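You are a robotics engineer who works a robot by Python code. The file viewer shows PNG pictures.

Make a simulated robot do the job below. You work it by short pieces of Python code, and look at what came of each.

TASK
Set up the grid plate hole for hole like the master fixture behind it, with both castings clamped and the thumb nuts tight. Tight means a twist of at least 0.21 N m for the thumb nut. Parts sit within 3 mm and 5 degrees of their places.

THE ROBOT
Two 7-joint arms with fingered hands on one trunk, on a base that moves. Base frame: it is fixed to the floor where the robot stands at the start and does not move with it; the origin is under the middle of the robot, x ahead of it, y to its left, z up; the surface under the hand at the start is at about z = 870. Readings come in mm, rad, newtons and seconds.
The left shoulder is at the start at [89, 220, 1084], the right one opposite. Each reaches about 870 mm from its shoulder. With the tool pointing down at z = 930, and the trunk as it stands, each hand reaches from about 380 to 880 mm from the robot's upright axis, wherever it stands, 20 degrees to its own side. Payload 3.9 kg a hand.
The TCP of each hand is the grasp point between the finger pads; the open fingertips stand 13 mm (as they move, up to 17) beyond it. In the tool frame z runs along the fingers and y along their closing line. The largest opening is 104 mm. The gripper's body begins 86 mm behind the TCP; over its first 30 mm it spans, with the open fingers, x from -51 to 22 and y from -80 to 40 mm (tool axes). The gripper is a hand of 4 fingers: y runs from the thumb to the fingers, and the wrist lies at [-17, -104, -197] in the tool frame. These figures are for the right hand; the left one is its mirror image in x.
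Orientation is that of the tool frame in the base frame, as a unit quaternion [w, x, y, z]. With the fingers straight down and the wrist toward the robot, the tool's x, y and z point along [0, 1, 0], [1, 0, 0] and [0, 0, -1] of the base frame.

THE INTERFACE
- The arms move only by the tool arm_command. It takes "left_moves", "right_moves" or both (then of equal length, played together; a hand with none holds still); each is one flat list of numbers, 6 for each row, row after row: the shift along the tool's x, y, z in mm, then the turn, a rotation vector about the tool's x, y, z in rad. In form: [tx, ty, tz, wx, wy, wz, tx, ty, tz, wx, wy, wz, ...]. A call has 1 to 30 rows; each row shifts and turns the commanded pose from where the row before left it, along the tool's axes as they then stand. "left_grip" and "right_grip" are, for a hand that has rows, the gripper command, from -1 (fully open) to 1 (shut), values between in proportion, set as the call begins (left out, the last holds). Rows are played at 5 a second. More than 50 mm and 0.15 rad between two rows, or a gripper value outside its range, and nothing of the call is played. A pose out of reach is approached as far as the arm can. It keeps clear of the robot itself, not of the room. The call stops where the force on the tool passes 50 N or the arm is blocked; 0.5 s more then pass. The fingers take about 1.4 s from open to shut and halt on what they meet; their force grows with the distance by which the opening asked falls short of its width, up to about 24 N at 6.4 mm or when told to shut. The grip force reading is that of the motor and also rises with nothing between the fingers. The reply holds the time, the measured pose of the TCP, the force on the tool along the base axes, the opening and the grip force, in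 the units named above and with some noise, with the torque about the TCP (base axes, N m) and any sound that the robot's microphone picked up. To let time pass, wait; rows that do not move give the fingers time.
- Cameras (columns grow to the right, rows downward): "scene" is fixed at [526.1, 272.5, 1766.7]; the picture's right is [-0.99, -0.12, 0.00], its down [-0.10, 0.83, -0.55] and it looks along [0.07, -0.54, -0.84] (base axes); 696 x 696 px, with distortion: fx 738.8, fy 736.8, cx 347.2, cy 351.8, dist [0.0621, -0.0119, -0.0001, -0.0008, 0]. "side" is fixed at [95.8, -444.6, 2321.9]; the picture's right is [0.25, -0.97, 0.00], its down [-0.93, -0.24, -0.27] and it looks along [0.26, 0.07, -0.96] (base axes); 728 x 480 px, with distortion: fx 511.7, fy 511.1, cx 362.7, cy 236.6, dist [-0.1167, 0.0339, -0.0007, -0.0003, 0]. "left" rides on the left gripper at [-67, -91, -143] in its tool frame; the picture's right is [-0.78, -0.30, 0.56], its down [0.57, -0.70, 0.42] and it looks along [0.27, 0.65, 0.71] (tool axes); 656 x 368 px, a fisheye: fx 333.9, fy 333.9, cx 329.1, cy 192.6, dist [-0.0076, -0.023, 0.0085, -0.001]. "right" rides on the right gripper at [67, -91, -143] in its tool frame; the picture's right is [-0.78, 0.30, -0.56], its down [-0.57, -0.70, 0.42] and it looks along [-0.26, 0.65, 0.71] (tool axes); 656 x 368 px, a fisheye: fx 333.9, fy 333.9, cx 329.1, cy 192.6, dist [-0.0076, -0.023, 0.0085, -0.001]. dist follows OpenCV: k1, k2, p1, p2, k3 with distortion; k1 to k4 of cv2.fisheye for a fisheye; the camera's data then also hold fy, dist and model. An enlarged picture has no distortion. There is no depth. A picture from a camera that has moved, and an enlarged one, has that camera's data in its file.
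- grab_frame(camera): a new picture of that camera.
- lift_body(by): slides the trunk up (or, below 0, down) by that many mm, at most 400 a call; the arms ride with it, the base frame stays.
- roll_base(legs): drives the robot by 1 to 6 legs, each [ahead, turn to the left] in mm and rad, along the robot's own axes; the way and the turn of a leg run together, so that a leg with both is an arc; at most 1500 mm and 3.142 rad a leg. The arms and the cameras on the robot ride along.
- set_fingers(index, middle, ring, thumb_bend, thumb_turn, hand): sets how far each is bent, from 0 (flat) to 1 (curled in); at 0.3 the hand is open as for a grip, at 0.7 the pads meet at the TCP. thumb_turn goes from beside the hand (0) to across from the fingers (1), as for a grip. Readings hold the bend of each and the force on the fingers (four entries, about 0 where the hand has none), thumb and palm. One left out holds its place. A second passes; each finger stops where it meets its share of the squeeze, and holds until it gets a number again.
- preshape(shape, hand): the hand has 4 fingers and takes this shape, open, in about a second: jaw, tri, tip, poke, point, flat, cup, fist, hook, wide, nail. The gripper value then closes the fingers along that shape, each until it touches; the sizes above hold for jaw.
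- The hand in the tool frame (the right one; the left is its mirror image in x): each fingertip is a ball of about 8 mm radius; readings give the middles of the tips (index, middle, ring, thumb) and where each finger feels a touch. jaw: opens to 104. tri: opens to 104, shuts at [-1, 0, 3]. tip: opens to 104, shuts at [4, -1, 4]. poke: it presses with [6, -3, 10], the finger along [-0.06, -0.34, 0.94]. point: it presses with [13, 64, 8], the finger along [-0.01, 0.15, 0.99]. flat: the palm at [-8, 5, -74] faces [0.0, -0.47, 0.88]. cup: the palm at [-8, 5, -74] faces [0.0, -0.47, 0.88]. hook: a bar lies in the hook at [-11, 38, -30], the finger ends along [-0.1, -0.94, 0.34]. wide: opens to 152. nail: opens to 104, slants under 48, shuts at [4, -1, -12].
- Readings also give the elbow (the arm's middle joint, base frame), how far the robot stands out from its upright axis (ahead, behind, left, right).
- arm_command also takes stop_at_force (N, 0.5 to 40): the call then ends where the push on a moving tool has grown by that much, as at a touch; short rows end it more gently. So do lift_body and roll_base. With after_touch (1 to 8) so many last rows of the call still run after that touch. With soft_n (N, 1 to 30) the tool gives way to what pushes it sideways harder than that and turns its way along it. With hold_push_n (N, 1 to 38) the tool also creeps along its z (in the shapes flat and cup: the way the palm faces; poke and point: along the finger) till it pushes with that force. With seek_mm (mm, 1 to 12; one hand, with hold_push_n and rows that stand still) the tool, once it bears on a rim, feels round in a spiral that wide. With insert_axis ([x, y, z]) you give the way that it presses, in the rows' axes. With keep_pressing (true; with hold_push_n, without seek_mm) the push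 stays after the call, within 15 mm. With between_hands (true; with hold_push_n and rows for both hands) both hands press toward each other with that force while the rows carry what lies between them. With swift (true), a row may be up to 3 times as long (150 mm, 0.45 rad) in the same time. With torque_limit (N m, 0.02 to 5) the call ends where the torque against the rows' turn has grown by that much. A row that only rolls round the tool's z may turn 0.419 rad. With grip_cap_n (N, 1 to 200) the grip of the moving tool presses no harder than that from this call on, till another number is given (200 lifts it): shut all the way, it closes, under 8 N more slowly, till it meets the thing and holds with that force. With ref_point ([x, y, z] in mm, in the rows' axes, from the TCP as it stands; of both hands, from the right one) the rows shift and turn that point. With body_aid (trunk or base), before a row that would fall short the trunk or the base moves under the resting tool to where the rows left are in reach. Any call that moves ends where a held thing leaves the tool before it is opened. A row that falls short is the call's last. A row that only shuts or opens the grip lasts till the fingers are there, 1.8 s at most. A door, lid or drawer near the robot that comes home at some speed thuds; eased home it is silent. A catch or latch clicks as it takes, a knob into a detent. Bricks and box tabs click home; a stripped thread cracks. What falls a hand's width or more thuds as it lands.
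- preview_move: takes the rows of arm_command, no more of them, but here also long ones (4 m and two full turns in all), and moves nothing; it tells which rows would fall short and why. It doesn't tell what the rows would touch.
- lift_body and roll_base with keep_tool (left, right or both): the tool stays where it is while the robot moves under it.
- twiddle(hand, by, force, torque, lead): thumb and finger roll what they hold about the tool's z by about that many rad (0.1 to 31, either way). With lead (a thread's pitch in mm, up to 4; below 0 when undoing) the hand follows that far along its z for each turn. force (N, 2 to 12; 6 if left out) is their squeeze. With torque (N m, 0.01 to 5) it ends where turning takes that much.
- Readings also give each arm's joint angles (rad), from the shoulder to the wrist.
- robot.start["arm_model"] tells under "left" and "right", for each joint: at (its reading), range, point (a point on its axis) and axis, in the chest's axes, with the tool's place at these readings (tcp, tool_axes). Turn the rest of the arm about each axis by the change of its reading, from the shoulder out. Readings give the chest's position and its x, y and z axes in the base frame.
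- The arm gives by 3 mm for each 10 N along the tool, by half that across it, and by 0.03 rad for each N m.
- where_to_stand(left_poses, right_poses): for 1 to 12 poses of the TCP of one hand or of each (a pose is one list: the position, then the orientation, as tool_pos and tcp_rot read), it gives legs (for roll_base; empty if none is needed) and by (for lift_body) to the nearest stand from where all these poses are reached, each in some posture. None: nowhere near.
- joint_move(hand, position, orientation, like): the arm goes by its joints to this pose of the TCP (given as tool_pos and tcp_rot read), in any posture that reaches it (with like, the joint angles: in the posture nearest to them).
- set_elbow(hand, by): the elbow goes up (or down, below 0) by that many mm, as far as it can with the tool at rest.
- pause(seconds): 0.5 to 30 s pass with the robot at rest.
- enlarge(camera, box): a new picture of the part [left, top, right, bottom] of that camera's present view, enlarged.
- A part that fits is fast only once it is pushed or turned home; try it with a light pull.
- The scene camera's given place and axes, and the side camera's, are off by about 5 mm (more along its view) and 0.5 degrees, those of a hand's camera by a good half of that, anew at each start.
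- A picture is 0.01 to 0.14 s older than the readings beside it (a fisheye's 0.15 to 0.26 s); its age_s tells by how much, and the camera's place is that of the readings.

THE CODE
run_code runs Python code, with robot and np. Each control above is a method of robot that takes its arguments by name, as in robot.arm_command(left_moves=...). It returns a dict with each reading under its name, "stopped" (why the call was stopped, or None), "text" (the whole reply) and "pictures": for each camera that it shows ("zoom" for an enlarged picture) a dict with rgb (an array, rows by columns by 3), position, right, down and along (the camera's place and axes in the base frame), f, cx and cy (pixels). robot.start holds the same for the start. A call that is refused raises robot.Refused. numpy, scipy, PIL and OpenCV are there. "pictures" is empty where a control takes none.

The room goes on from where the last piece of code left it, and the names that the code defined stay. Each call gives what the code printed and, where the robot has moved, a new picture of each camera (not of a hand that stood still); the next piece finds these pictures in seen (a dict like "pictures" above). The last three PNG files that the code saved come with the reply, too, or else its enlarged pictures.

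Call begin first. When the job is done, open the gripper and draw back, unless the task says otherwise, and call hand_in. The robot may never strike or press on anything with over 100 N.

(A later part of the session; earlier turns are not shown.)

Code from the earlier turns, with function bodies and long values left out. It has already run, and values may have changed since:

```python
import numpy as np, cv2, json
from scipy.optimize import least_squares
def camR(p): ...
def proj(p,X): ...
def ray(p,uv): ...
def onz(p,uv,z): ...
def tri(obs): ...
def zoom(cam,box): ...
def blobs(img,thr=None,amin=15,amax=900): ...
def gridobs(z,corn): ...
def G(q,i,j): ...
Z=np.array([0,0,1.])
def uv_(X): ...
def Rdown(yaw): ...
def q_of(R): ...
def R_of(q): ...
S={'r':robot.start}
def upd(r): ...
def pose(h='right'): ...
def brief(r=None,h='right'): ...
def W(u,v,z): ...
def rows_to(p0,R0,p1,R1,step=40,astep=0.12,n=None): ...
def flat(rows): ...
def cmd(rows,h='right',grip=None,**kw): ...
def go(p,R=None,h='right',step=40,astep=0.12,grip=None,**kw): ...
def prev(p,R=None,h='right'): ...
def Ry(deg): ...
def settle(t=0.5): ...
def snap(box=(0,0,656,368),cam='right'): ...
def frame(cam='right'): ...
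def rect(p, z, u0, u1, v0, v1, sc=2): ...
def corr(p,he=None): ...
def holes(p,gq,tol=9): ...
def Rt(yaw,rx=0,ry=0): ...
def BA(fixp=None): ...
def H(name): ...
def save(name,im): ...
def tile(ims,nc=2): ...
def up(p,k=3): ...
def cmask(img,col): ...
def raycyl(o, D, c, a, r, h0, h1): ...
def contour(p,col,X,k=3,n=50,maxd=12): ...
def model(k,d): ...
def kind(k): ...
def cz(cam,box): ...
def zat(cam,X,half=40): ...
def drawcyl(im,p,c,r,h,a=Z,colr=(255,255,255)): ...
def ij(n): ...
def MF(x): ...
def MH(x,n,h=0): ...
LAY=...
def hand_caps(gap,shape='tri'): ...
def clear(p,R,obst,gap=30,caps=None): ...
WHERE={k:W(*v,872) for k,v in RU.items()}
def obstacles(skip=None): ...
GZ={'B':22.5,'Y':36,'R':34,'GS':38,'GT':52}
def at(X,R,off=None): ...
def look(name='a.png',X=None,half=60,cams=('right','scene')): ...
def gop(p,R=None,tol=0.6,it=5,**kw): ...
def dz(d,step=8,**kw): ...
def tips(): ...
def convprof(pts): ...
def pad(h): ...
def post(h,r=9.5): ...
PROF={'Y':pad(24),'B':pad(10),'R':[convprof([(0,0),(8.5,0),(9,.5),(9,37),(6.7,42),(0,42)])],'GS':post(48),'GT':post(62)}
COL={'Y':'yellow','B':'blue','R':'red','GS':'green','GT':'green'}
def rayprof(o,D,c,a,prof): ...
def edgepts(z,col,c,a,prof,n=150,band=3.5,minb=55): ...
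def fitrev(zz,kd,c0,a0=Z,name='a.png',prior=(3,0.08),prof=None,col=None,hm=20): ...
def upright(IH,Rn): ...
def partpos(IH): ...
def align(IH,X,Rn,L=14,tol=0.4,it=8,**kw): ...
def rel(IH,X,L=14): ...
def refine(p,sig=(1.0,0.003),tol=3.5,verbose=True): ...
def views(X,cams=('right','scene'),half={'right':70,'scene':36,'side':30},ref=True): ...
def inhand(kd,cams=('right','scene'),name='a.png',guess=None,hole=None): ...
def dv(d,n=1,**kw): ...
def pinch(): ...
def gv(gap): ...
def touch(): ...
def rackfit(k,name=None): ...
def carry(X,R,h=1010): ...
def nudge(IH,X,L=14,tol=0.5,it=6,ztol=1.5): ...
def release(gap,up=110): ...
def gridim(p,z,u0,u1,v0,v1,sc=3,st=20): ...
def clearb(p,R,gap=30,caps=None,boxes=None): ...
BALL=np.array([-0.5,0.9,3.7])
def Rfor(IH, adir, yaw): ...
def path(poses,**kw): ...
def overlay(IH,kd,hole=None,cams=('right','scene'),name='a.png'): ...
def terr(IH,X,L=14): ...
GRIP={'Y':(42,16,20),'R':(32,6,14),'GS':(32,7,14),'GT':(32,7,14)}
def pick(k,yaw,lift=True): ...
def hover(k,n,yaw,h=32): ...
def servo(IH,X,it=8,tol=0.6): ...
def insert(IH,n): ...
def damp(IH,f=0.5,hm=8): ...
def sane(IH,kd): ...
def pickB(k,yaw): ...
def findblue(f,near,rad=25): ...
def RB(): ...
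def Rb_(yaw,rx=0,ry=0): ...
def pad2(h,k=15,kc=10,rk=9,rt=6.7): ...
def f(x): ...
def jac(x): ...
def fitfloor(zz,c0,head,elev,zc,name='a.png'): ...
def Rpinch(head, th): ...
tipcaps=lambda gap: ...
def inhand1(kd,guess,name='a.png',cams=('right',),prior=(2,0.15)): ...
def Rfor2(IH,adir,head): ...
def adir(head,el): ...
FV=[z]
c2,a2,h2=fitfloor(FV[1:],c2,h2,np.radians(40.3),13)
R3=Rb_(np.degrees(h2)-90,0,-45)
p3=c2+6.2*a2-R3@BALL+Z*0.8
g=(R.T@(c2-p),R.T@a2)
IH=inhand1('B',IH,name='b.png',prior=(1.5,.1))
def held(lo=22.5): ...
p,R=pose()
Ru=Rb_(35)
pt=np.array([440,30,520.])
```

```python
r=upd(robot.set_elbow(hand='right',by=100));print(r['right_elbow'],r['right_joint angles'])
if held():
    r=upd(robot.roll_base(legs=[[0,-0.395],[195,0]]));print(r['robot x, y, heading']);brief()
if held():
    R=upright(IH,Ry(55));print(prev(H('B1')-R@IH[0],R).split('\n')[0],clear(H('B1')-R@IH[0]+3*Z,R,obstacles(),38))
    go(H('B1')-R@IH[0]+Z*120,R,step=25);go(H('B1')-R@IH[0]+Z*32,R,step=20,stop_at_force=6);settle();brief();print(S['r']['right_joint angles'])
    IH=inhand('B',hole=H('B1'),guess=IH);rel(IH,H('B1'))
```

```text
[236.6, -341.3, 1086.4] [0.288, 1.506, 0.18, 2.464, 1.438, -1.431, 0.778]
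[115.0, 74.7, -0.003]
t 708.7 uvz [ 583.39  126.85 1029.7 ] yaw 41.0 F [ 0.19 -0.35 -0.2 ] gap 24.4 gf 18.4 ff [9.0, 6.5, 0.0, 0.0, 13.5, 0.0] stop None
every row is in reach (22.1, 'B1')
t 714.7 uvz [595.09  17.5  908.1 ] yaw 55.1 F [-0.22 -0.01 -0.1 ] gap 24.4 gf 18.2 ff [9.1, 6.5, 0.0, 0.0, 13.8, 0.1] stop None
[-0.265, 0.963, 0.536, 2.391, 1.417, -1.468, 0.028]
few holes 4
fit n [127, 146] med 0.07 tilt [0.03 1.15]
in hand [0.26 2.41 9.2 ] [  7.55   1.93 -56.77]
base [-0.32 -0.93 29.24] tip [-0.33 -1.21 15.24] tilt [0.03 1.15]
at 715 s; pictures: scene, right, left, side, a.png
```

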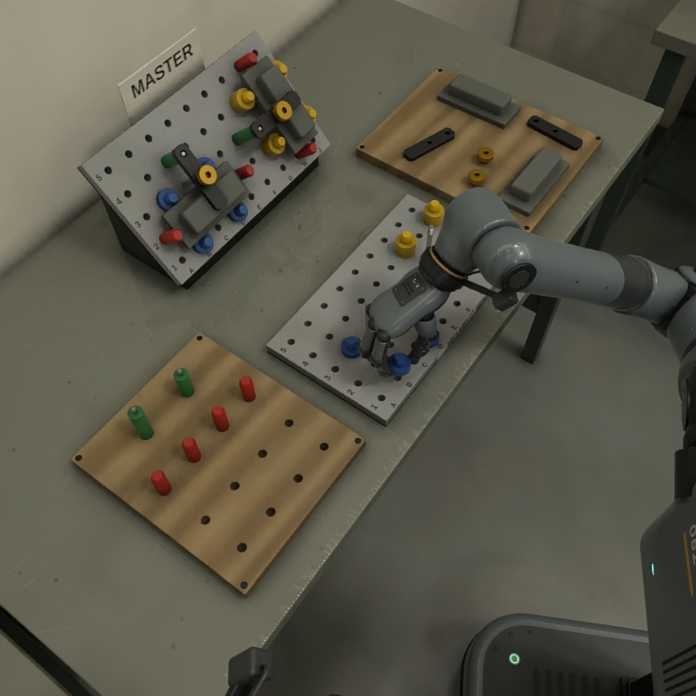

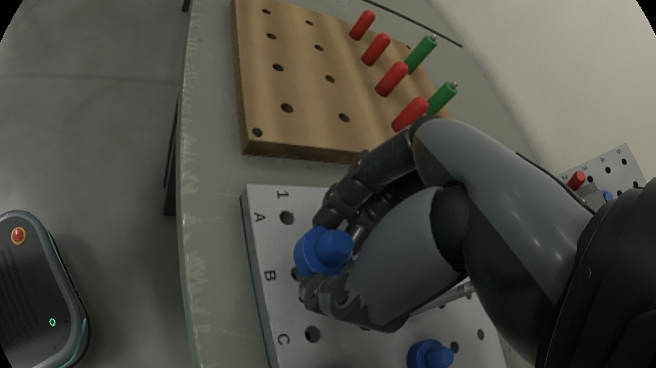

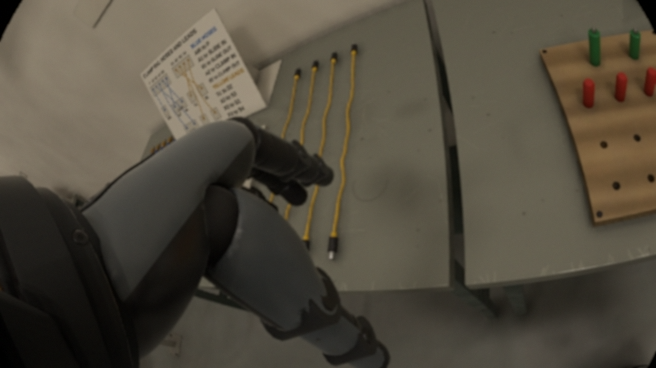

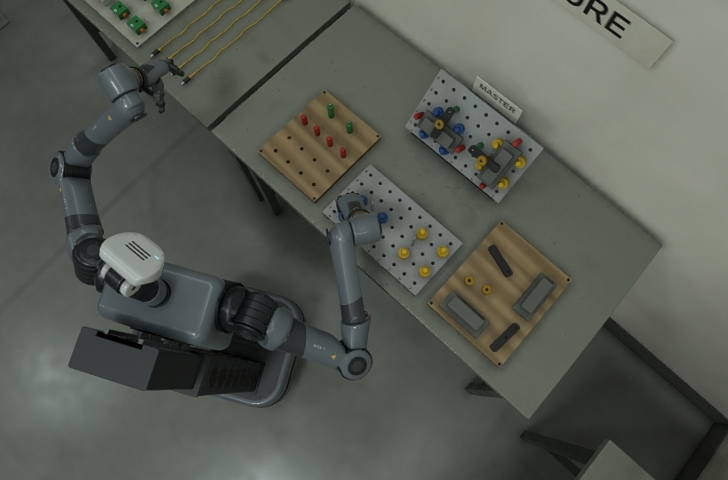

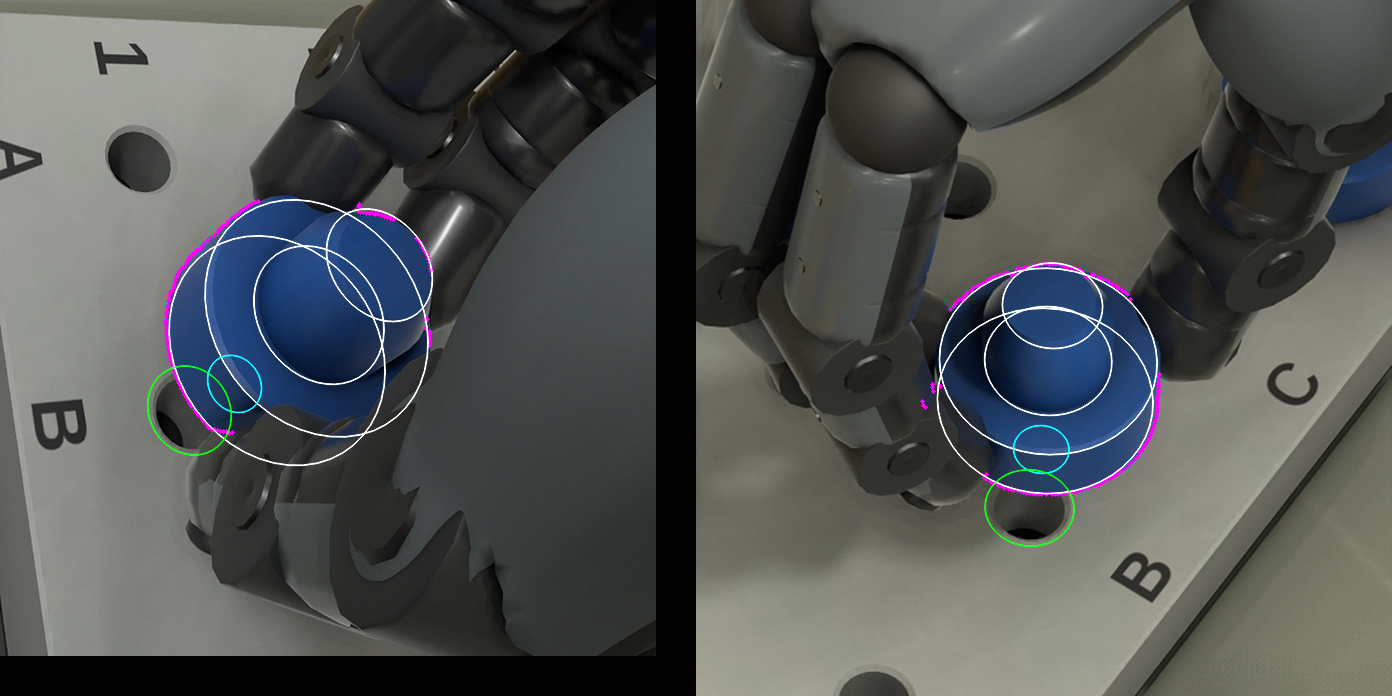

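```python
X=H('B1');servo(IH,X+Z*19);rel(IH,X)
r=dz(-20,2.5,stop_at_force=4);c,a=partpos(IH);print('stop at',(c-X)[2]);touch()
if (c-X)[2]>8:
    p,R=pose();r=cmd([[0]*6]*2,hold_push_n=5,seek_mm=3,insert_axis=[float(x) for x in R.T@-Z]);print(r['stopped']);c,a=partpos(IH)
rel(IH,X);brief()
if (c-X)[2]<8:
    dv((0,0,0.8));release(38);WHERE['B2']=H('B1')
    go(W(700,130,1010),Ry(40));settle()
    z=cz('scene',[255,175,525,445]);im=z['rgb'].copy()
    for n,kd in LAY.items():
        if kd in'BY': drawcyl(im,z,H(n),7,{'B':26,'Y':40}[kd]);
    save('a.png',im)
```

```text
base [ 0.6   0.94 21.04] tip [0.59 0.65 7.04] tilt [0.04 1.16]
stop at 13.637204957211793
['right_touch: [[6.3, 16.2, 3.2], [-7.8, 14.2, 3.0], -, [0.0, -13.8, 3.7]]']
stopped in row 2 (right hand): it sank and bears again, or is held from two sides; the commanded pose is now the measured one
base [1.34 0.47 5.18] tip [ 1.34 -0.1  -8.81] tilt [-0.01  2.31]
t 727.0 uvz [596.73  19.08 884.1 ] yaw 54.9 F [0.8  0.21 1.2 ] gap 25.0 gf 18.0 ff [9.6, 8.6, 0.0, 0.2, 14.2, 0.0] stop stopped in row 2 (right hand): it sank and bears again, or is held from two sides; the commanded pose is now the measured one
at 734 s; pictures: scene, right, side, a.png
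```

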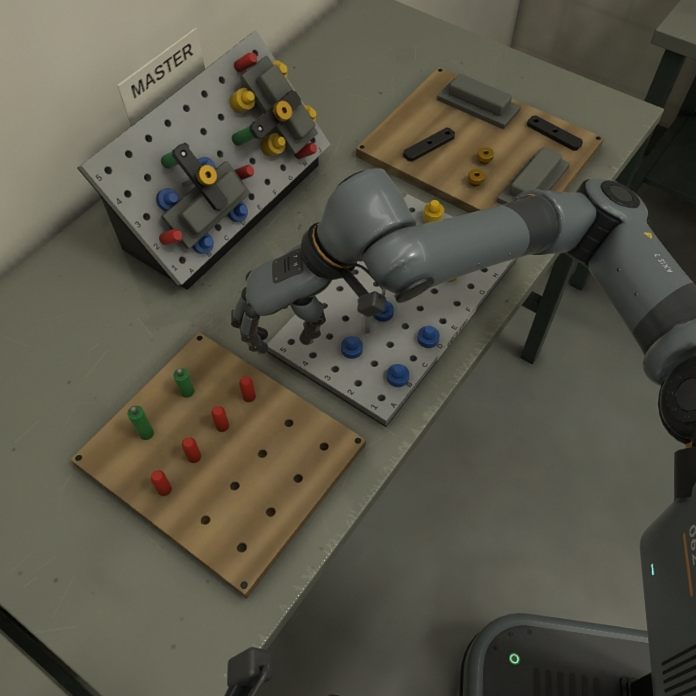

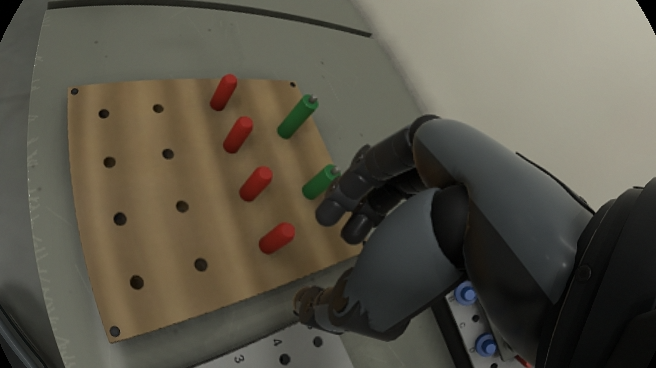

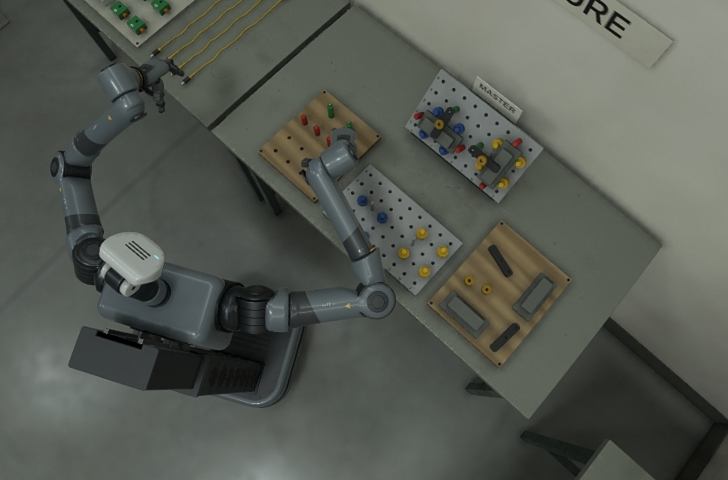

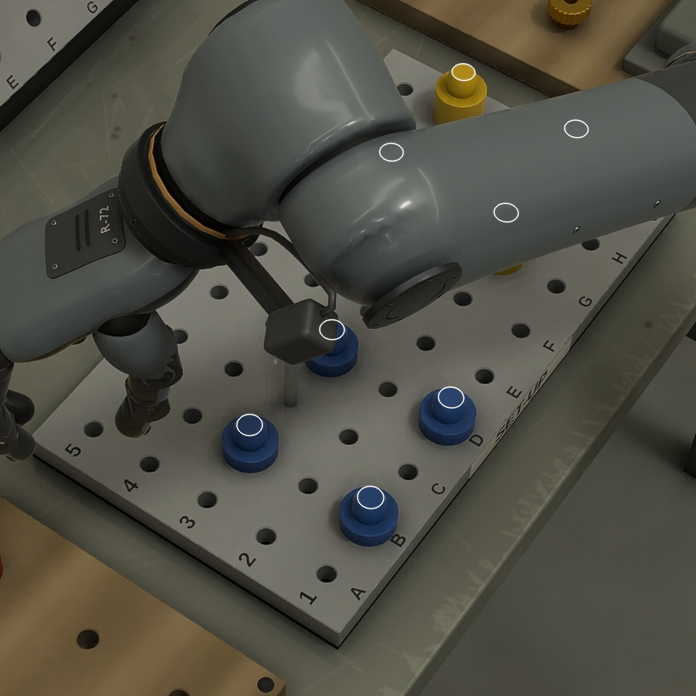

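```python
def pin(h,r=9,rt=7,ch=4): return [convprof([(0,0),(r-.5,0),(r,.5),(r,h-ch),(rt,h),(0,h)])]
def fitstand(k,zz,mk,d0):
    col=COL[kind(k)];x=np.r_[WHERE[k][:2],d0]
    for band in(4,1.5):
        c=np.r_[x[:2],869.8];E=[edgepts(z,col,c,Z,mk(*x[2:]),band=band) for z in zz];Ds=[ray(z,e) for z,e in zip(zz,E)]
        f=lambda x:np.concatenate([rayprof(z['position'],D,np.r_[x[:2],869.8],Z,mk(*x[2:])) for z,D in zip(zz,Ds)])
        def jac(x): f0=f(x);return np.stack([(f(x+e)-f0)/.05 for e in np.eye(len(x))*.05],1)
        s=least_squares(f,x,jac=jac,loss='cauchy',f_scale=.3,max_nfev=15);x=s.x
    print(k,uv_(np.r_[x[:2],0])[:2],x[2:],'med %.2f'%np.median(np.abs(s.fun)));return x
for k in('R1','R2','R3','R4','GS','GT'):
    zz=views(WHERE[k]+Z*25,half={'right':45,'scene':32},ref=False)
    x=fitstand(k,zz,(lambda h,r:pin(h,r)) if k[0]=='R' else post,{'R':[44,9],'GS':[50,9.5],'GT':[64,9.5]}[kind(k)]);WHERE[k]=np.r_[x[:2],869.8]
```

```text
R1 [745.51 167.5 ] [43.87  9.24] med 0.10
R2 [745.21 223.62] [44.42  9.23] med 0.12
R3 [744.98 279.68] [44.69  9.23] med 0.10
R4 [744.84 335.6 ] [44.88  9.21] med 0.08
GS [820.41 211.48] [48.53  9.88] med 0.16
GT [820.21 291.54] [63.14  9.86] med 0.12
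at 734 s; pictures: 1148_zoom.png, 1150_zoom.png, 1152_zoom.png
```

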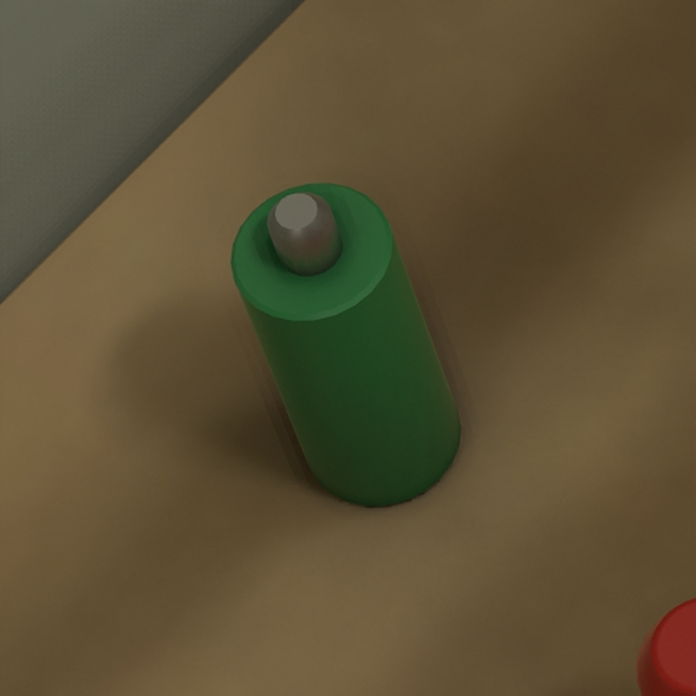

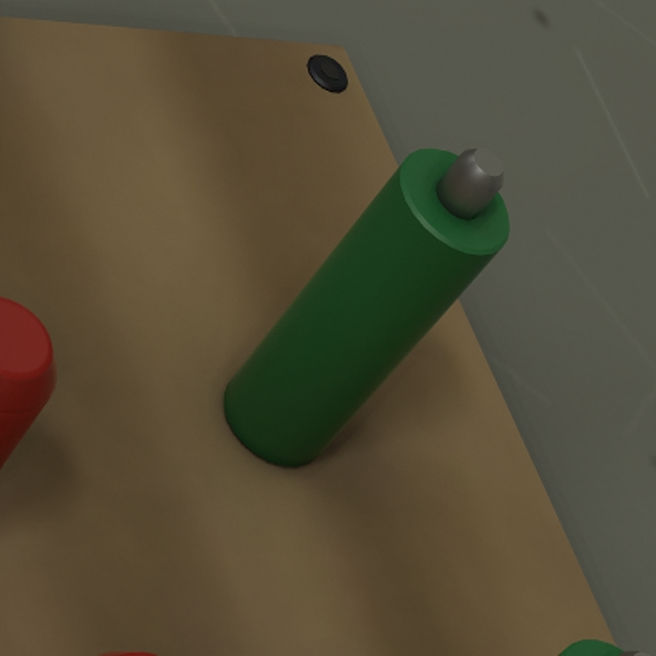

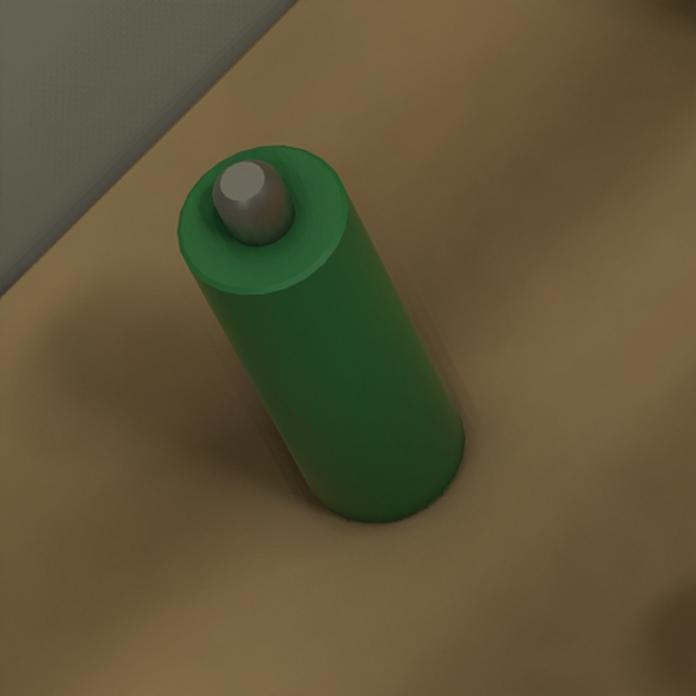

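```python
PROF.update({'R':pin(44.5,9.1),'GS':post(49,10),'GT':post(63,10)})
MOD={'Y':[(16,0,25),(9,25,40)],'B':[(16,0,11),(9,11,26)],'R':[(9,0,44.5)],'GS':[(10,0,49)],'GT':[(10,0,63)]}
GZ.update({'R':32,'GS':37,'GT':48});GRIP.update({'R':(30,6,16),'GS':(32,8,16),'GT':(32,8,16)})
CEN=np.array([-0.8,1.3,0])
print(list(range(-20,100,10)))
for n in('A2','E2','H1','H5','C4','F3'):print(n,[clear(at(H(n)+Z*GZ[LAY[n]],Ry(y)),Ry(y),obstacles(),29)[0] for y in range(-20,100,10)])
for k in('R1','R2','R3','R4','GS','GT'):print(k,[clear(at(WHERE[k]+Z*GZ[kind(k)],Ry(y)),Ry(y),obstacles(k),31)[0] for y in range(-20,100,10)])
def gopg(p,R,**kw): return gop(p,R,**kw)
def pick(k,yaw,test=False):
    kd=kind(k);op,cl,cap=GRIP[kd];R=Ry(yaw);c=WHERE[k].copy()
    print('clear',clear(at(c+Z*GZ[kd],R),R,obstacles(k),op))
    p,R0=pose()
    if p[2]<1000: go(p*[1,1,0]+Z*1010)
    go(at(c*[1,1,0]+Z*1010,R),R,grip=gv(op))
    t=prev(at(c+Z*GZ[kd],R),R)
    if 'every row' not in t: print(t);return False
    gop(at(c+Z*(GZ[kd]+40),R),R,it=2)
    r=gop(at(c+Z*GZ[kd],R),R,step=10,stop_at_force=4,it=6)
    e=pose()[0]-at(c+Z*GZ[kd],R);print('err',R.T@e)
    if r['stopped'] or np.linalg.norm(e[:2])>1.6: return False
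    r=cmd([[0]*6],grip=gv(cl),grip_cap_n=cap);settle();brief();tips()
    r=dz(7,3.5,stop_at_force=10);settle(1);brief();tips();touch();return not r['stopped']
if pick('R1',25):
    k='R1';rackfit(k)
    for j in range(2):
        for i in range(4):
            dv((0,0,1.2*(-1)**i));settle(2)
        brief();tips();c_,a_=rackfit(k,'a.png');print('base height',c_[2]-869.8)
```

```text
[-20, -10, 0, 10, 20, 30, 40, 50, 60, 70, 80, 90]
A2 [6.3, 9.3, 13.9, 18.5, 18.2, 15.4, 13.7, 13.5, 14.7, 17.1, 20.1, 23.0]
E2 [17.1, 18.6, 16.0, 13.1, 11.6, 11.6, 10.2, 6.8, 5.5, 6.3, 9.3, 13.9]
H1 [0.6, 4.9, 8.5, 7.4, 5.2, 5.3, 5.0, 0.5, -1.2, 0.6, 4.9, 8.5]
H5 [10.5, 14.0, 17.7, 15.3, 11.7, 7.7, 5.3, 5.0, 6.8, 10.5, 12.8, 9.8]
C4 [-0.5, -7.0, -11.5, -8.6, -2.1, 4.2, 10.1, 15.8, 16.8, 18.9, 20.6, 17.8]
F3 [-7.9, -5.5, -4.4, -3.7, -0.4, 4.2, 9.4, 11.7, 5.8, -0.5, -7.1, -12.4]
R1 [34.1, 31.8, 28.4, 26.9, 24.3, 18.5, 12.8, 7.8, 4.1, 2.6, 3.7, 0.1]
R2 [12.7, 10.5, 7.6, 8.5, 12.7, 18.4, 12.7, 7.7, 4.0, 2.5, 3.6, 0.0]
R3 [12.7, 15.1, 14.0, 8.5, 6.1, 7.8, 12.6, 7.5, 3.9, 2.4, 3.5, -0.1]
R4 [12.6, 16.1, 18.1, 19.0, 20.2, 22.5, 23.9, 17.9, 12.2, 7.2, 3.4, 1.7]
GS [23.9, 22.6, 23.1, 25.4, 29.2, 33.0, 29.4, 24.2, 20.5, 19.0, 18.2, 12.7]
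GT [29.9, 30.1, 27.7, 26.9, 27.6, 30.0, 33.6, 38.2, 33.2, 29.0, 26.2, 25.0]
clear (21.3, 'R2')
err [-0.07 -0.54 -0.5 ]
t 746.9 uvz [743.62 167.43 902.2 ] yaw 25.0 F [-0.54  1.41 -0.4 ] gap 13.6 gf 11.2 ff [5.6, 3.6, 0.0, 0.0, 8.4, 0.1] stop None
[[8.1, 15.2, 4.2], [-10.2, 11.9, 2.2], [-29.5, -6.3, -62.8], [-0.4, -12.9, 2.2]]
t 748.8 uvz [743.75 167.62 909.5 ] yaw 25.0 F [ 0.54 -0.16 -1.4 ] gap 13.5 gf 15.4 ff [8.3, 4.9, 0.0, 0.0, 12.4, 0.1] stop None
[[8.1, 15.2, 4.2], [-10.6, 12.4, 3.6], [-29.4, -5.4, -63.7], [-0.4, -12.9, 2.2]]
['right_touch: [[5.3, 10.3, 3.3], [-6.9, 8.8, 3.4], -, [0.7, -6.7, 2.7]]']
fit n [70, 103] med 0.10 tilt [1.6  1.41]
in hand [-0.92  1.82 30.52] [  0.84   1.8  -57.27]
t 758.6 uvz [744.7  166.08 910.6 ] yaw 25.0 F [ 0.16  0.54 -1.  ] gap 12.7 gf 16.1 ff [7.7, 5.2, 0.1, 0.0, 12.1, 0.0] stop None
[[7.9, 14.1, 3.6], [-10.6, 12.4, 3.6], [-29.4, -3.4, -63.8], [-0.4, -12.9, 2.2]]
fit n [92, 102] med 0.30 tilt [-1.16  2.88]
in hand [-0.72  3.4  32.44] [  3.25  -0.16 -57.21]
base height 8.34151736592105
t 768.6 uvz [744.26 168.35 908.1 ] yaw 25.0 F [-0.07  0.76 -1.  ] gap 12.8 gf 15.9 ff [7.9, 6.1, 0.1, 0.0, 12.2, 0.1] stop None
[[7.9, 13.8, 4.4], [-11.7, 12.2, 2.5], [-29.4, -3.4, -63.8], [-0.4, -12.9, 2.2]]
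fit n [82, 109] med 0.13 tilt [1.55 1.51]
in hand [-1.94  2.   32.93] [  0.86   1.72 -57.27]
base height 5.349831148797421
at 769 s; pictures: scene, right, side, a.png
```

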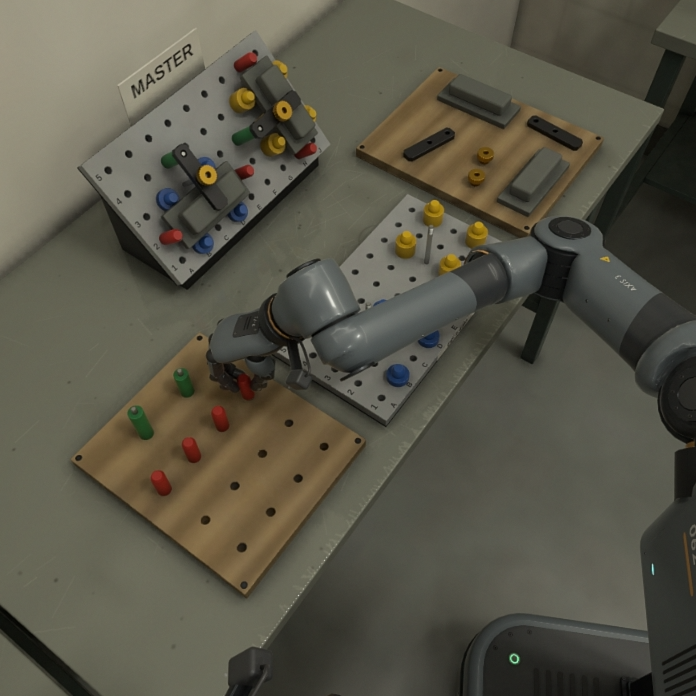

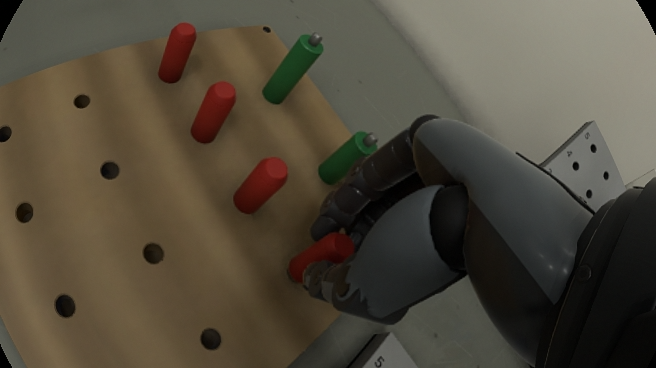

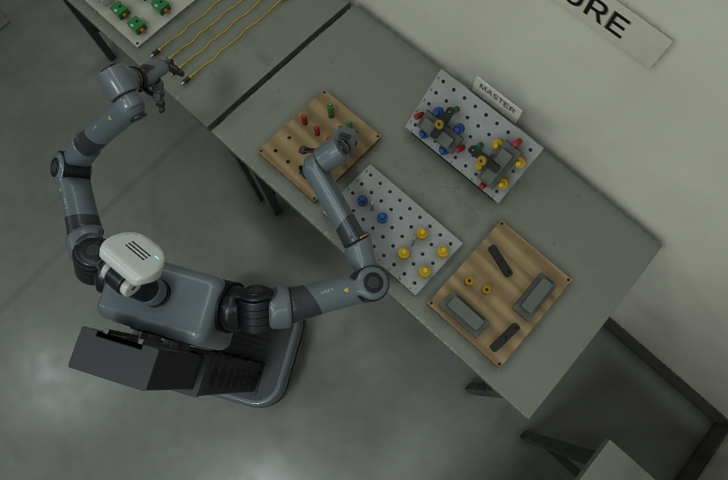

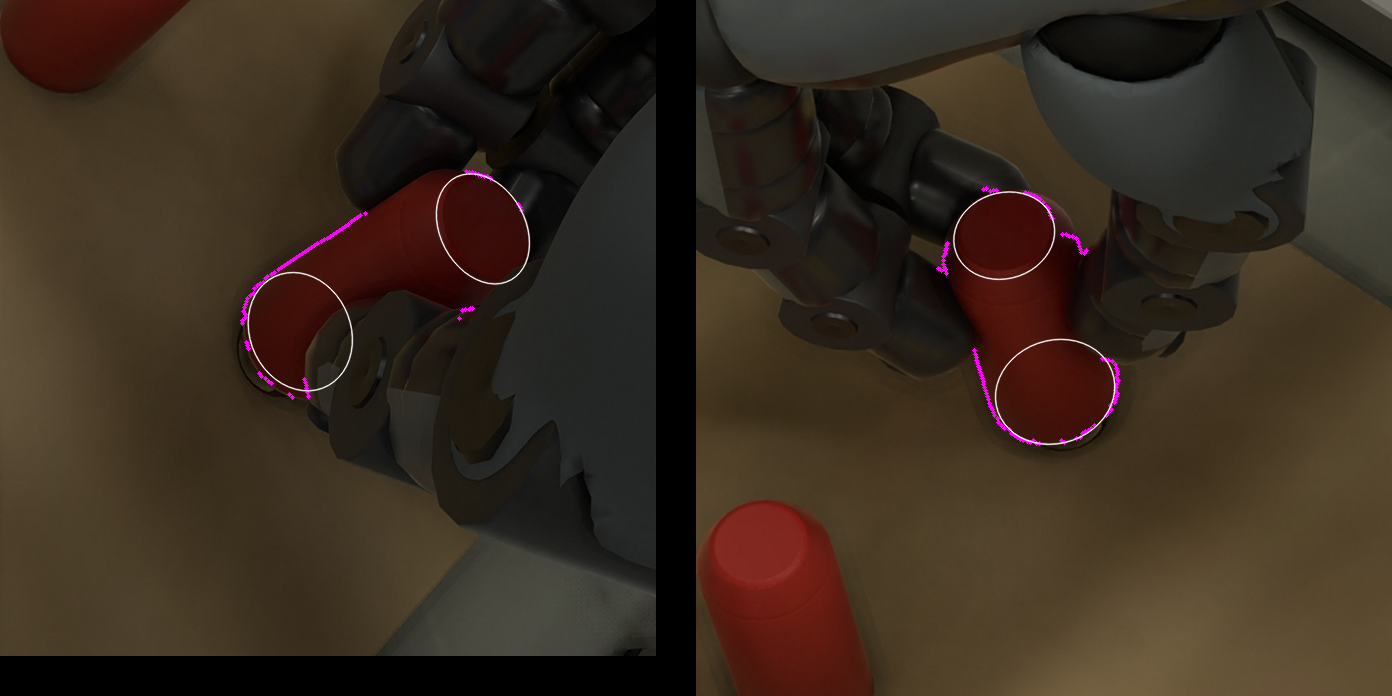

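```python
def hover(k,n,yaw,h=32):
    kd=kind(k);R=Ry(yaw);X=H(n)
    print('clear',clear(at(X+Z*GZ[kd],R),R,obstacles(k),GRIP[kd][0]))
    dz(12,4,stop_at_force=10);settle()
    if not held(10):return None
    p,R0=pose();hh=870+84+14+GZ[kd]+15
    go(p*[1,1,0]+Z*hh,step=25)
    if not held(10):return None
    go(at(X,R)*[1,1,0]+Z*hh,R,step=30,astep=0.1)
    if not held(10):return None
    go(at(X+Z*(GZ[kd]+h),R),R,step=20,stop_at_force=6);settle();brief();tips()
    IH=inhand(kd,hole=X);rel(IH,X);return IH
IH=hover('R1','H1',5)
```

```text
clear (8.4, 'Y1')
t 778.9 uvz [ 594.9  -217.94  933.  ] yaw 5.1 F [ 0.19 -0.35 -0.8 ] gap 12.5 gf 16.3 ff [8.3, 5.8, 0.1, 0.0, 12.0, 0.1] stop None
[[8.3, 14.1, 2.5], [-11.3, 10.8, 1.1], [-29.4, -3.4, -63.8], [-0.4, -12.9, 2.2]]
refine 27 mean err [-0.12 -0.32] dx [-0.43  0.26 -0.42] [-1.51 -1.41 -0.23] res 0.58
fit n [91, 131] med 0.18 tilt [0.96 1.89]
in hand [-0.79  2.07 32.77] [  1.71   1.06 -57.26]
base [ 1.25  0.08 30.43] tip [ 1.02 -0.38 16.44] tilt [0.96 1.89]
at 779 s; pictures: scene, right, side, a.png
```

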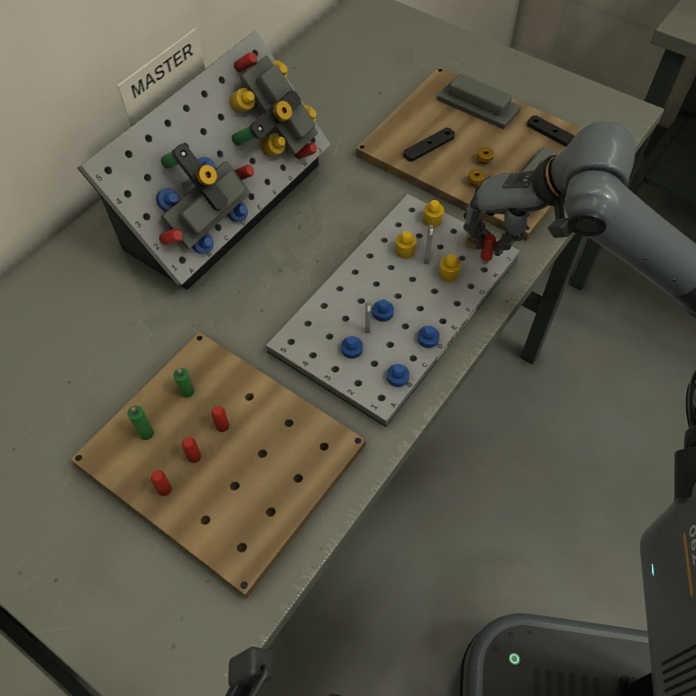

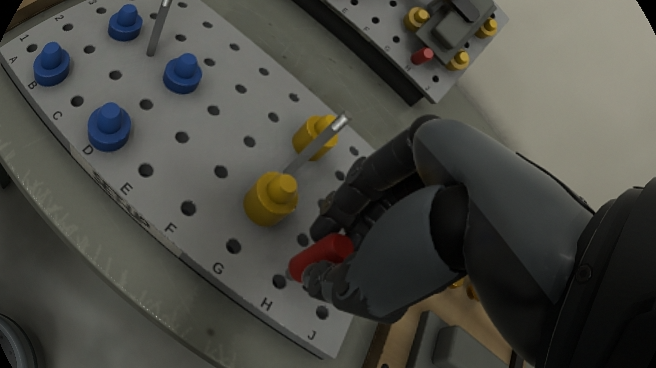

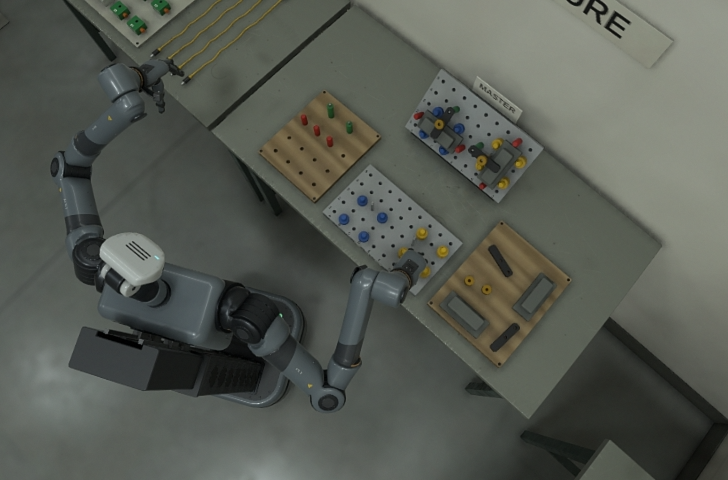

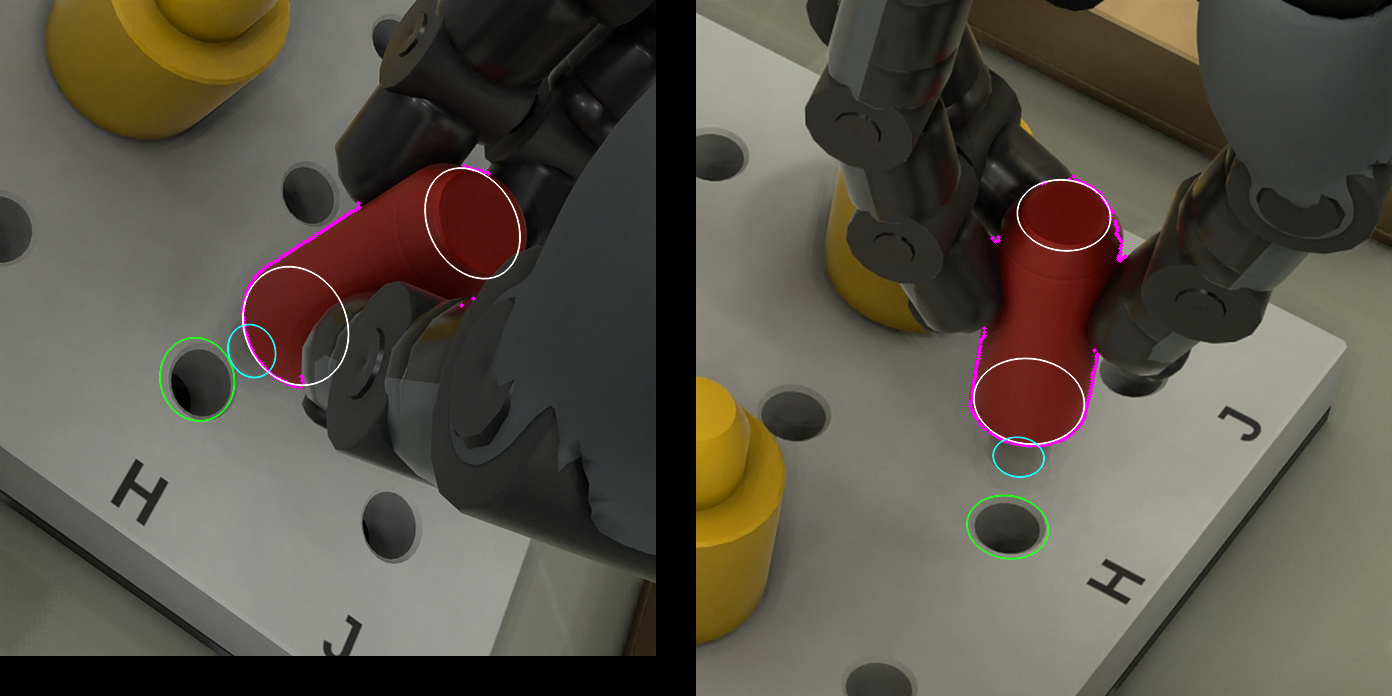

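```python
def finish(IH,k,n,gap=27):
    kd=kind(k)
    if IH is None or not sane(IH,kd):return False
    if not insert(damp(IH,.8,GZ[kd]-4),n):return False
    release(gap,100);WHERE[k]=H(n);return True
if finish(IH,'R1','H1') and pick('R2',30): IH=hover('R2','H5',2)
```

```text
sane True
base [ 0.04  0.12 20.92] tip [-0.15 -0.25  6.93] tilt [0.78 1.54]
first stop at -1.4 False
t 782.0 uvz [ 593.6  -217.85  901.2 ] yaw 5.1 F [ 0.36 -0.03 -0.7 ] gap 12.7 gf 15.4 ff [8.6, 6.6, 0.0, 0.0, 12.2, 0.0] stop None
base [ 0.04  0.34 -1.38] tip [ -0.15  -0.03 -15.37] tilt [0.78 1.54]
clear (18.4, 'R3')
err [ 1.69 -0.94 -2.7 ]
at 802 s; pictures: scene, right, side
```

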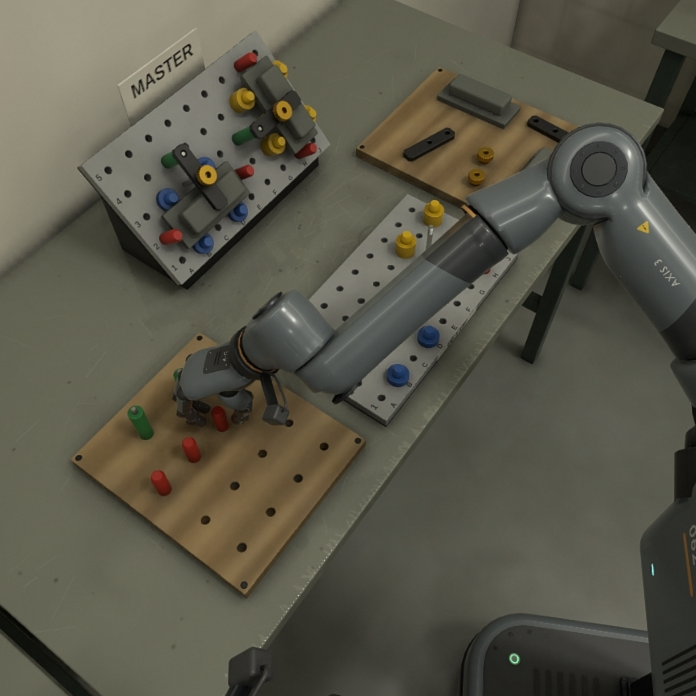

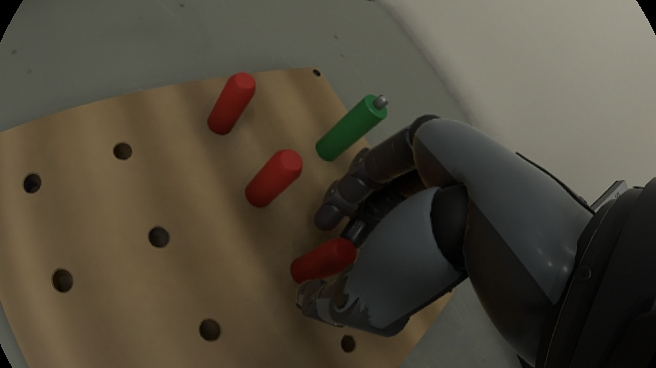

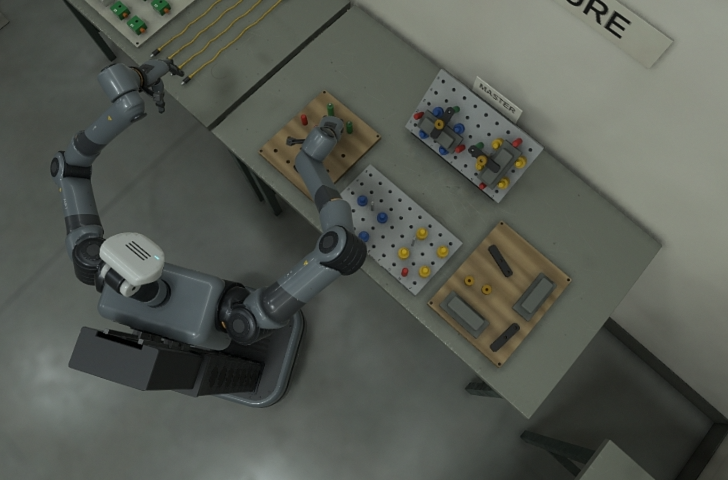

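```python
def fine(p,tol=0.7,zt=1.5,it=14):
    for k in range(it):
        p0,R0=pose();e=p-p0
        if np.linalg.norm(e[:2])<tol and abs(e[2])<zt:return True
        cmd([list(R0.T@e*0.4)+[0,0,0]]);settle()
    return np.linalg.norm((p-pose()[0])[:2])<1.3
def grab(k,R):
    kd=kind(k);op,cl,cap=GRIP[kd];c=WHERE[k]
    ok=fine(at(c+Z*GZ[kd],R));print('err',R.T@(pose()[0]-at(c+Z*GZ[kd],R)))
    if not ok:return False
    r=cmd([[0]*6],grip=gv(cl),grip_cap_n=cap);settle();tips()
    r=dz(7,3.5,stop_at_force=10);settle(1);brief();tips();t=np.array(S['r']['right_fingertips'])
    return not r['stopped'] and min(S['r']['right_finger forces'][:2])>2 and abs(t[0,1]-t[1,1])<5
def pick(k,yaw):
    kd=kind(k);op,cl,cap=GRIP[kd];R=Ry(yaw);c=WHERE[k].copy()
    print('clear',clear(at(c+Z*GZ[kd],R),R,obstacles(k),op))
    p,R0=pose()
    if p[2]<1000: go(p*[1,1,0]+Z*1010)
    go(at(c*[1,1,0]+Z*1010,R),R,grip=gv(op))
    t=prev(at(c+Z*GZ[kd],R),R)
    if 'every row' not in t: print(t);return False
    gop(at(c+Z*(GZ[kd]+40),R),R,it=2)
    r=go(at(c+Z*GZ[kd],R),R,step=10,stop_at_force=4);settle()
    return not r['stopped'] and grab(k,R)
if grab('R2',Ry(30)): IH=hover('R2','H5',2)
```

```text
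err [ 0.47 -0.07 -0.3 ]
[[7.6, 15.5, 4.1], [-10.4, 12.9, 3.0], [-30.1, -5.9, -62.8], [0.2, -11.6, 2.0]]
t 807.0 uvz [744.42 222.77 909.4 ] yaw 29.9 F [-0.27  0.08 -0.6 ] gap 13.2 gf 15.9 ff [6.2, 6.8, 0.0, 0.0, 12.0, 0.0] stop None
[[8.0, 14.6, 4.4], [-10.4, 12.9, 3.0], [-29.9, -4.3, -64.0], [0.2, -11.6, 2.0]]
clear (18.2, 'Y2')
t 817.5 uvz [ 755.8 -217.2  934.9] yaw 2.1 F [ 0.72 -0.06 -0.7 ] gap 13.1 gf 15.8 ff [6.8, 8.0, 0.1, 0.0, 12.1, 0.1] stop None
[[8.5, 13.9, 3.2], [-10.4, 12.9, 3.0], [-29.9, -4.3, -64.0], [0.2, -12.3, 3.0]]
refine 18 mean err [0.12 0.71] dx [0.65 0.61 0.24] [-0.33  0.81 -0.14] res 0.43
fit n [88, 125] med 0.12 tilt [1.44 1.17]
in hand [-2.84  3.11 32.1 ] [  0.84   1.71 -57.27]
base [ 3.39 -1.4  33.02] tip [ 3.04 -1.68 19.02] tilt [1.44 1.17]
at 818 s; pictures: scene, right, side, a.png
```

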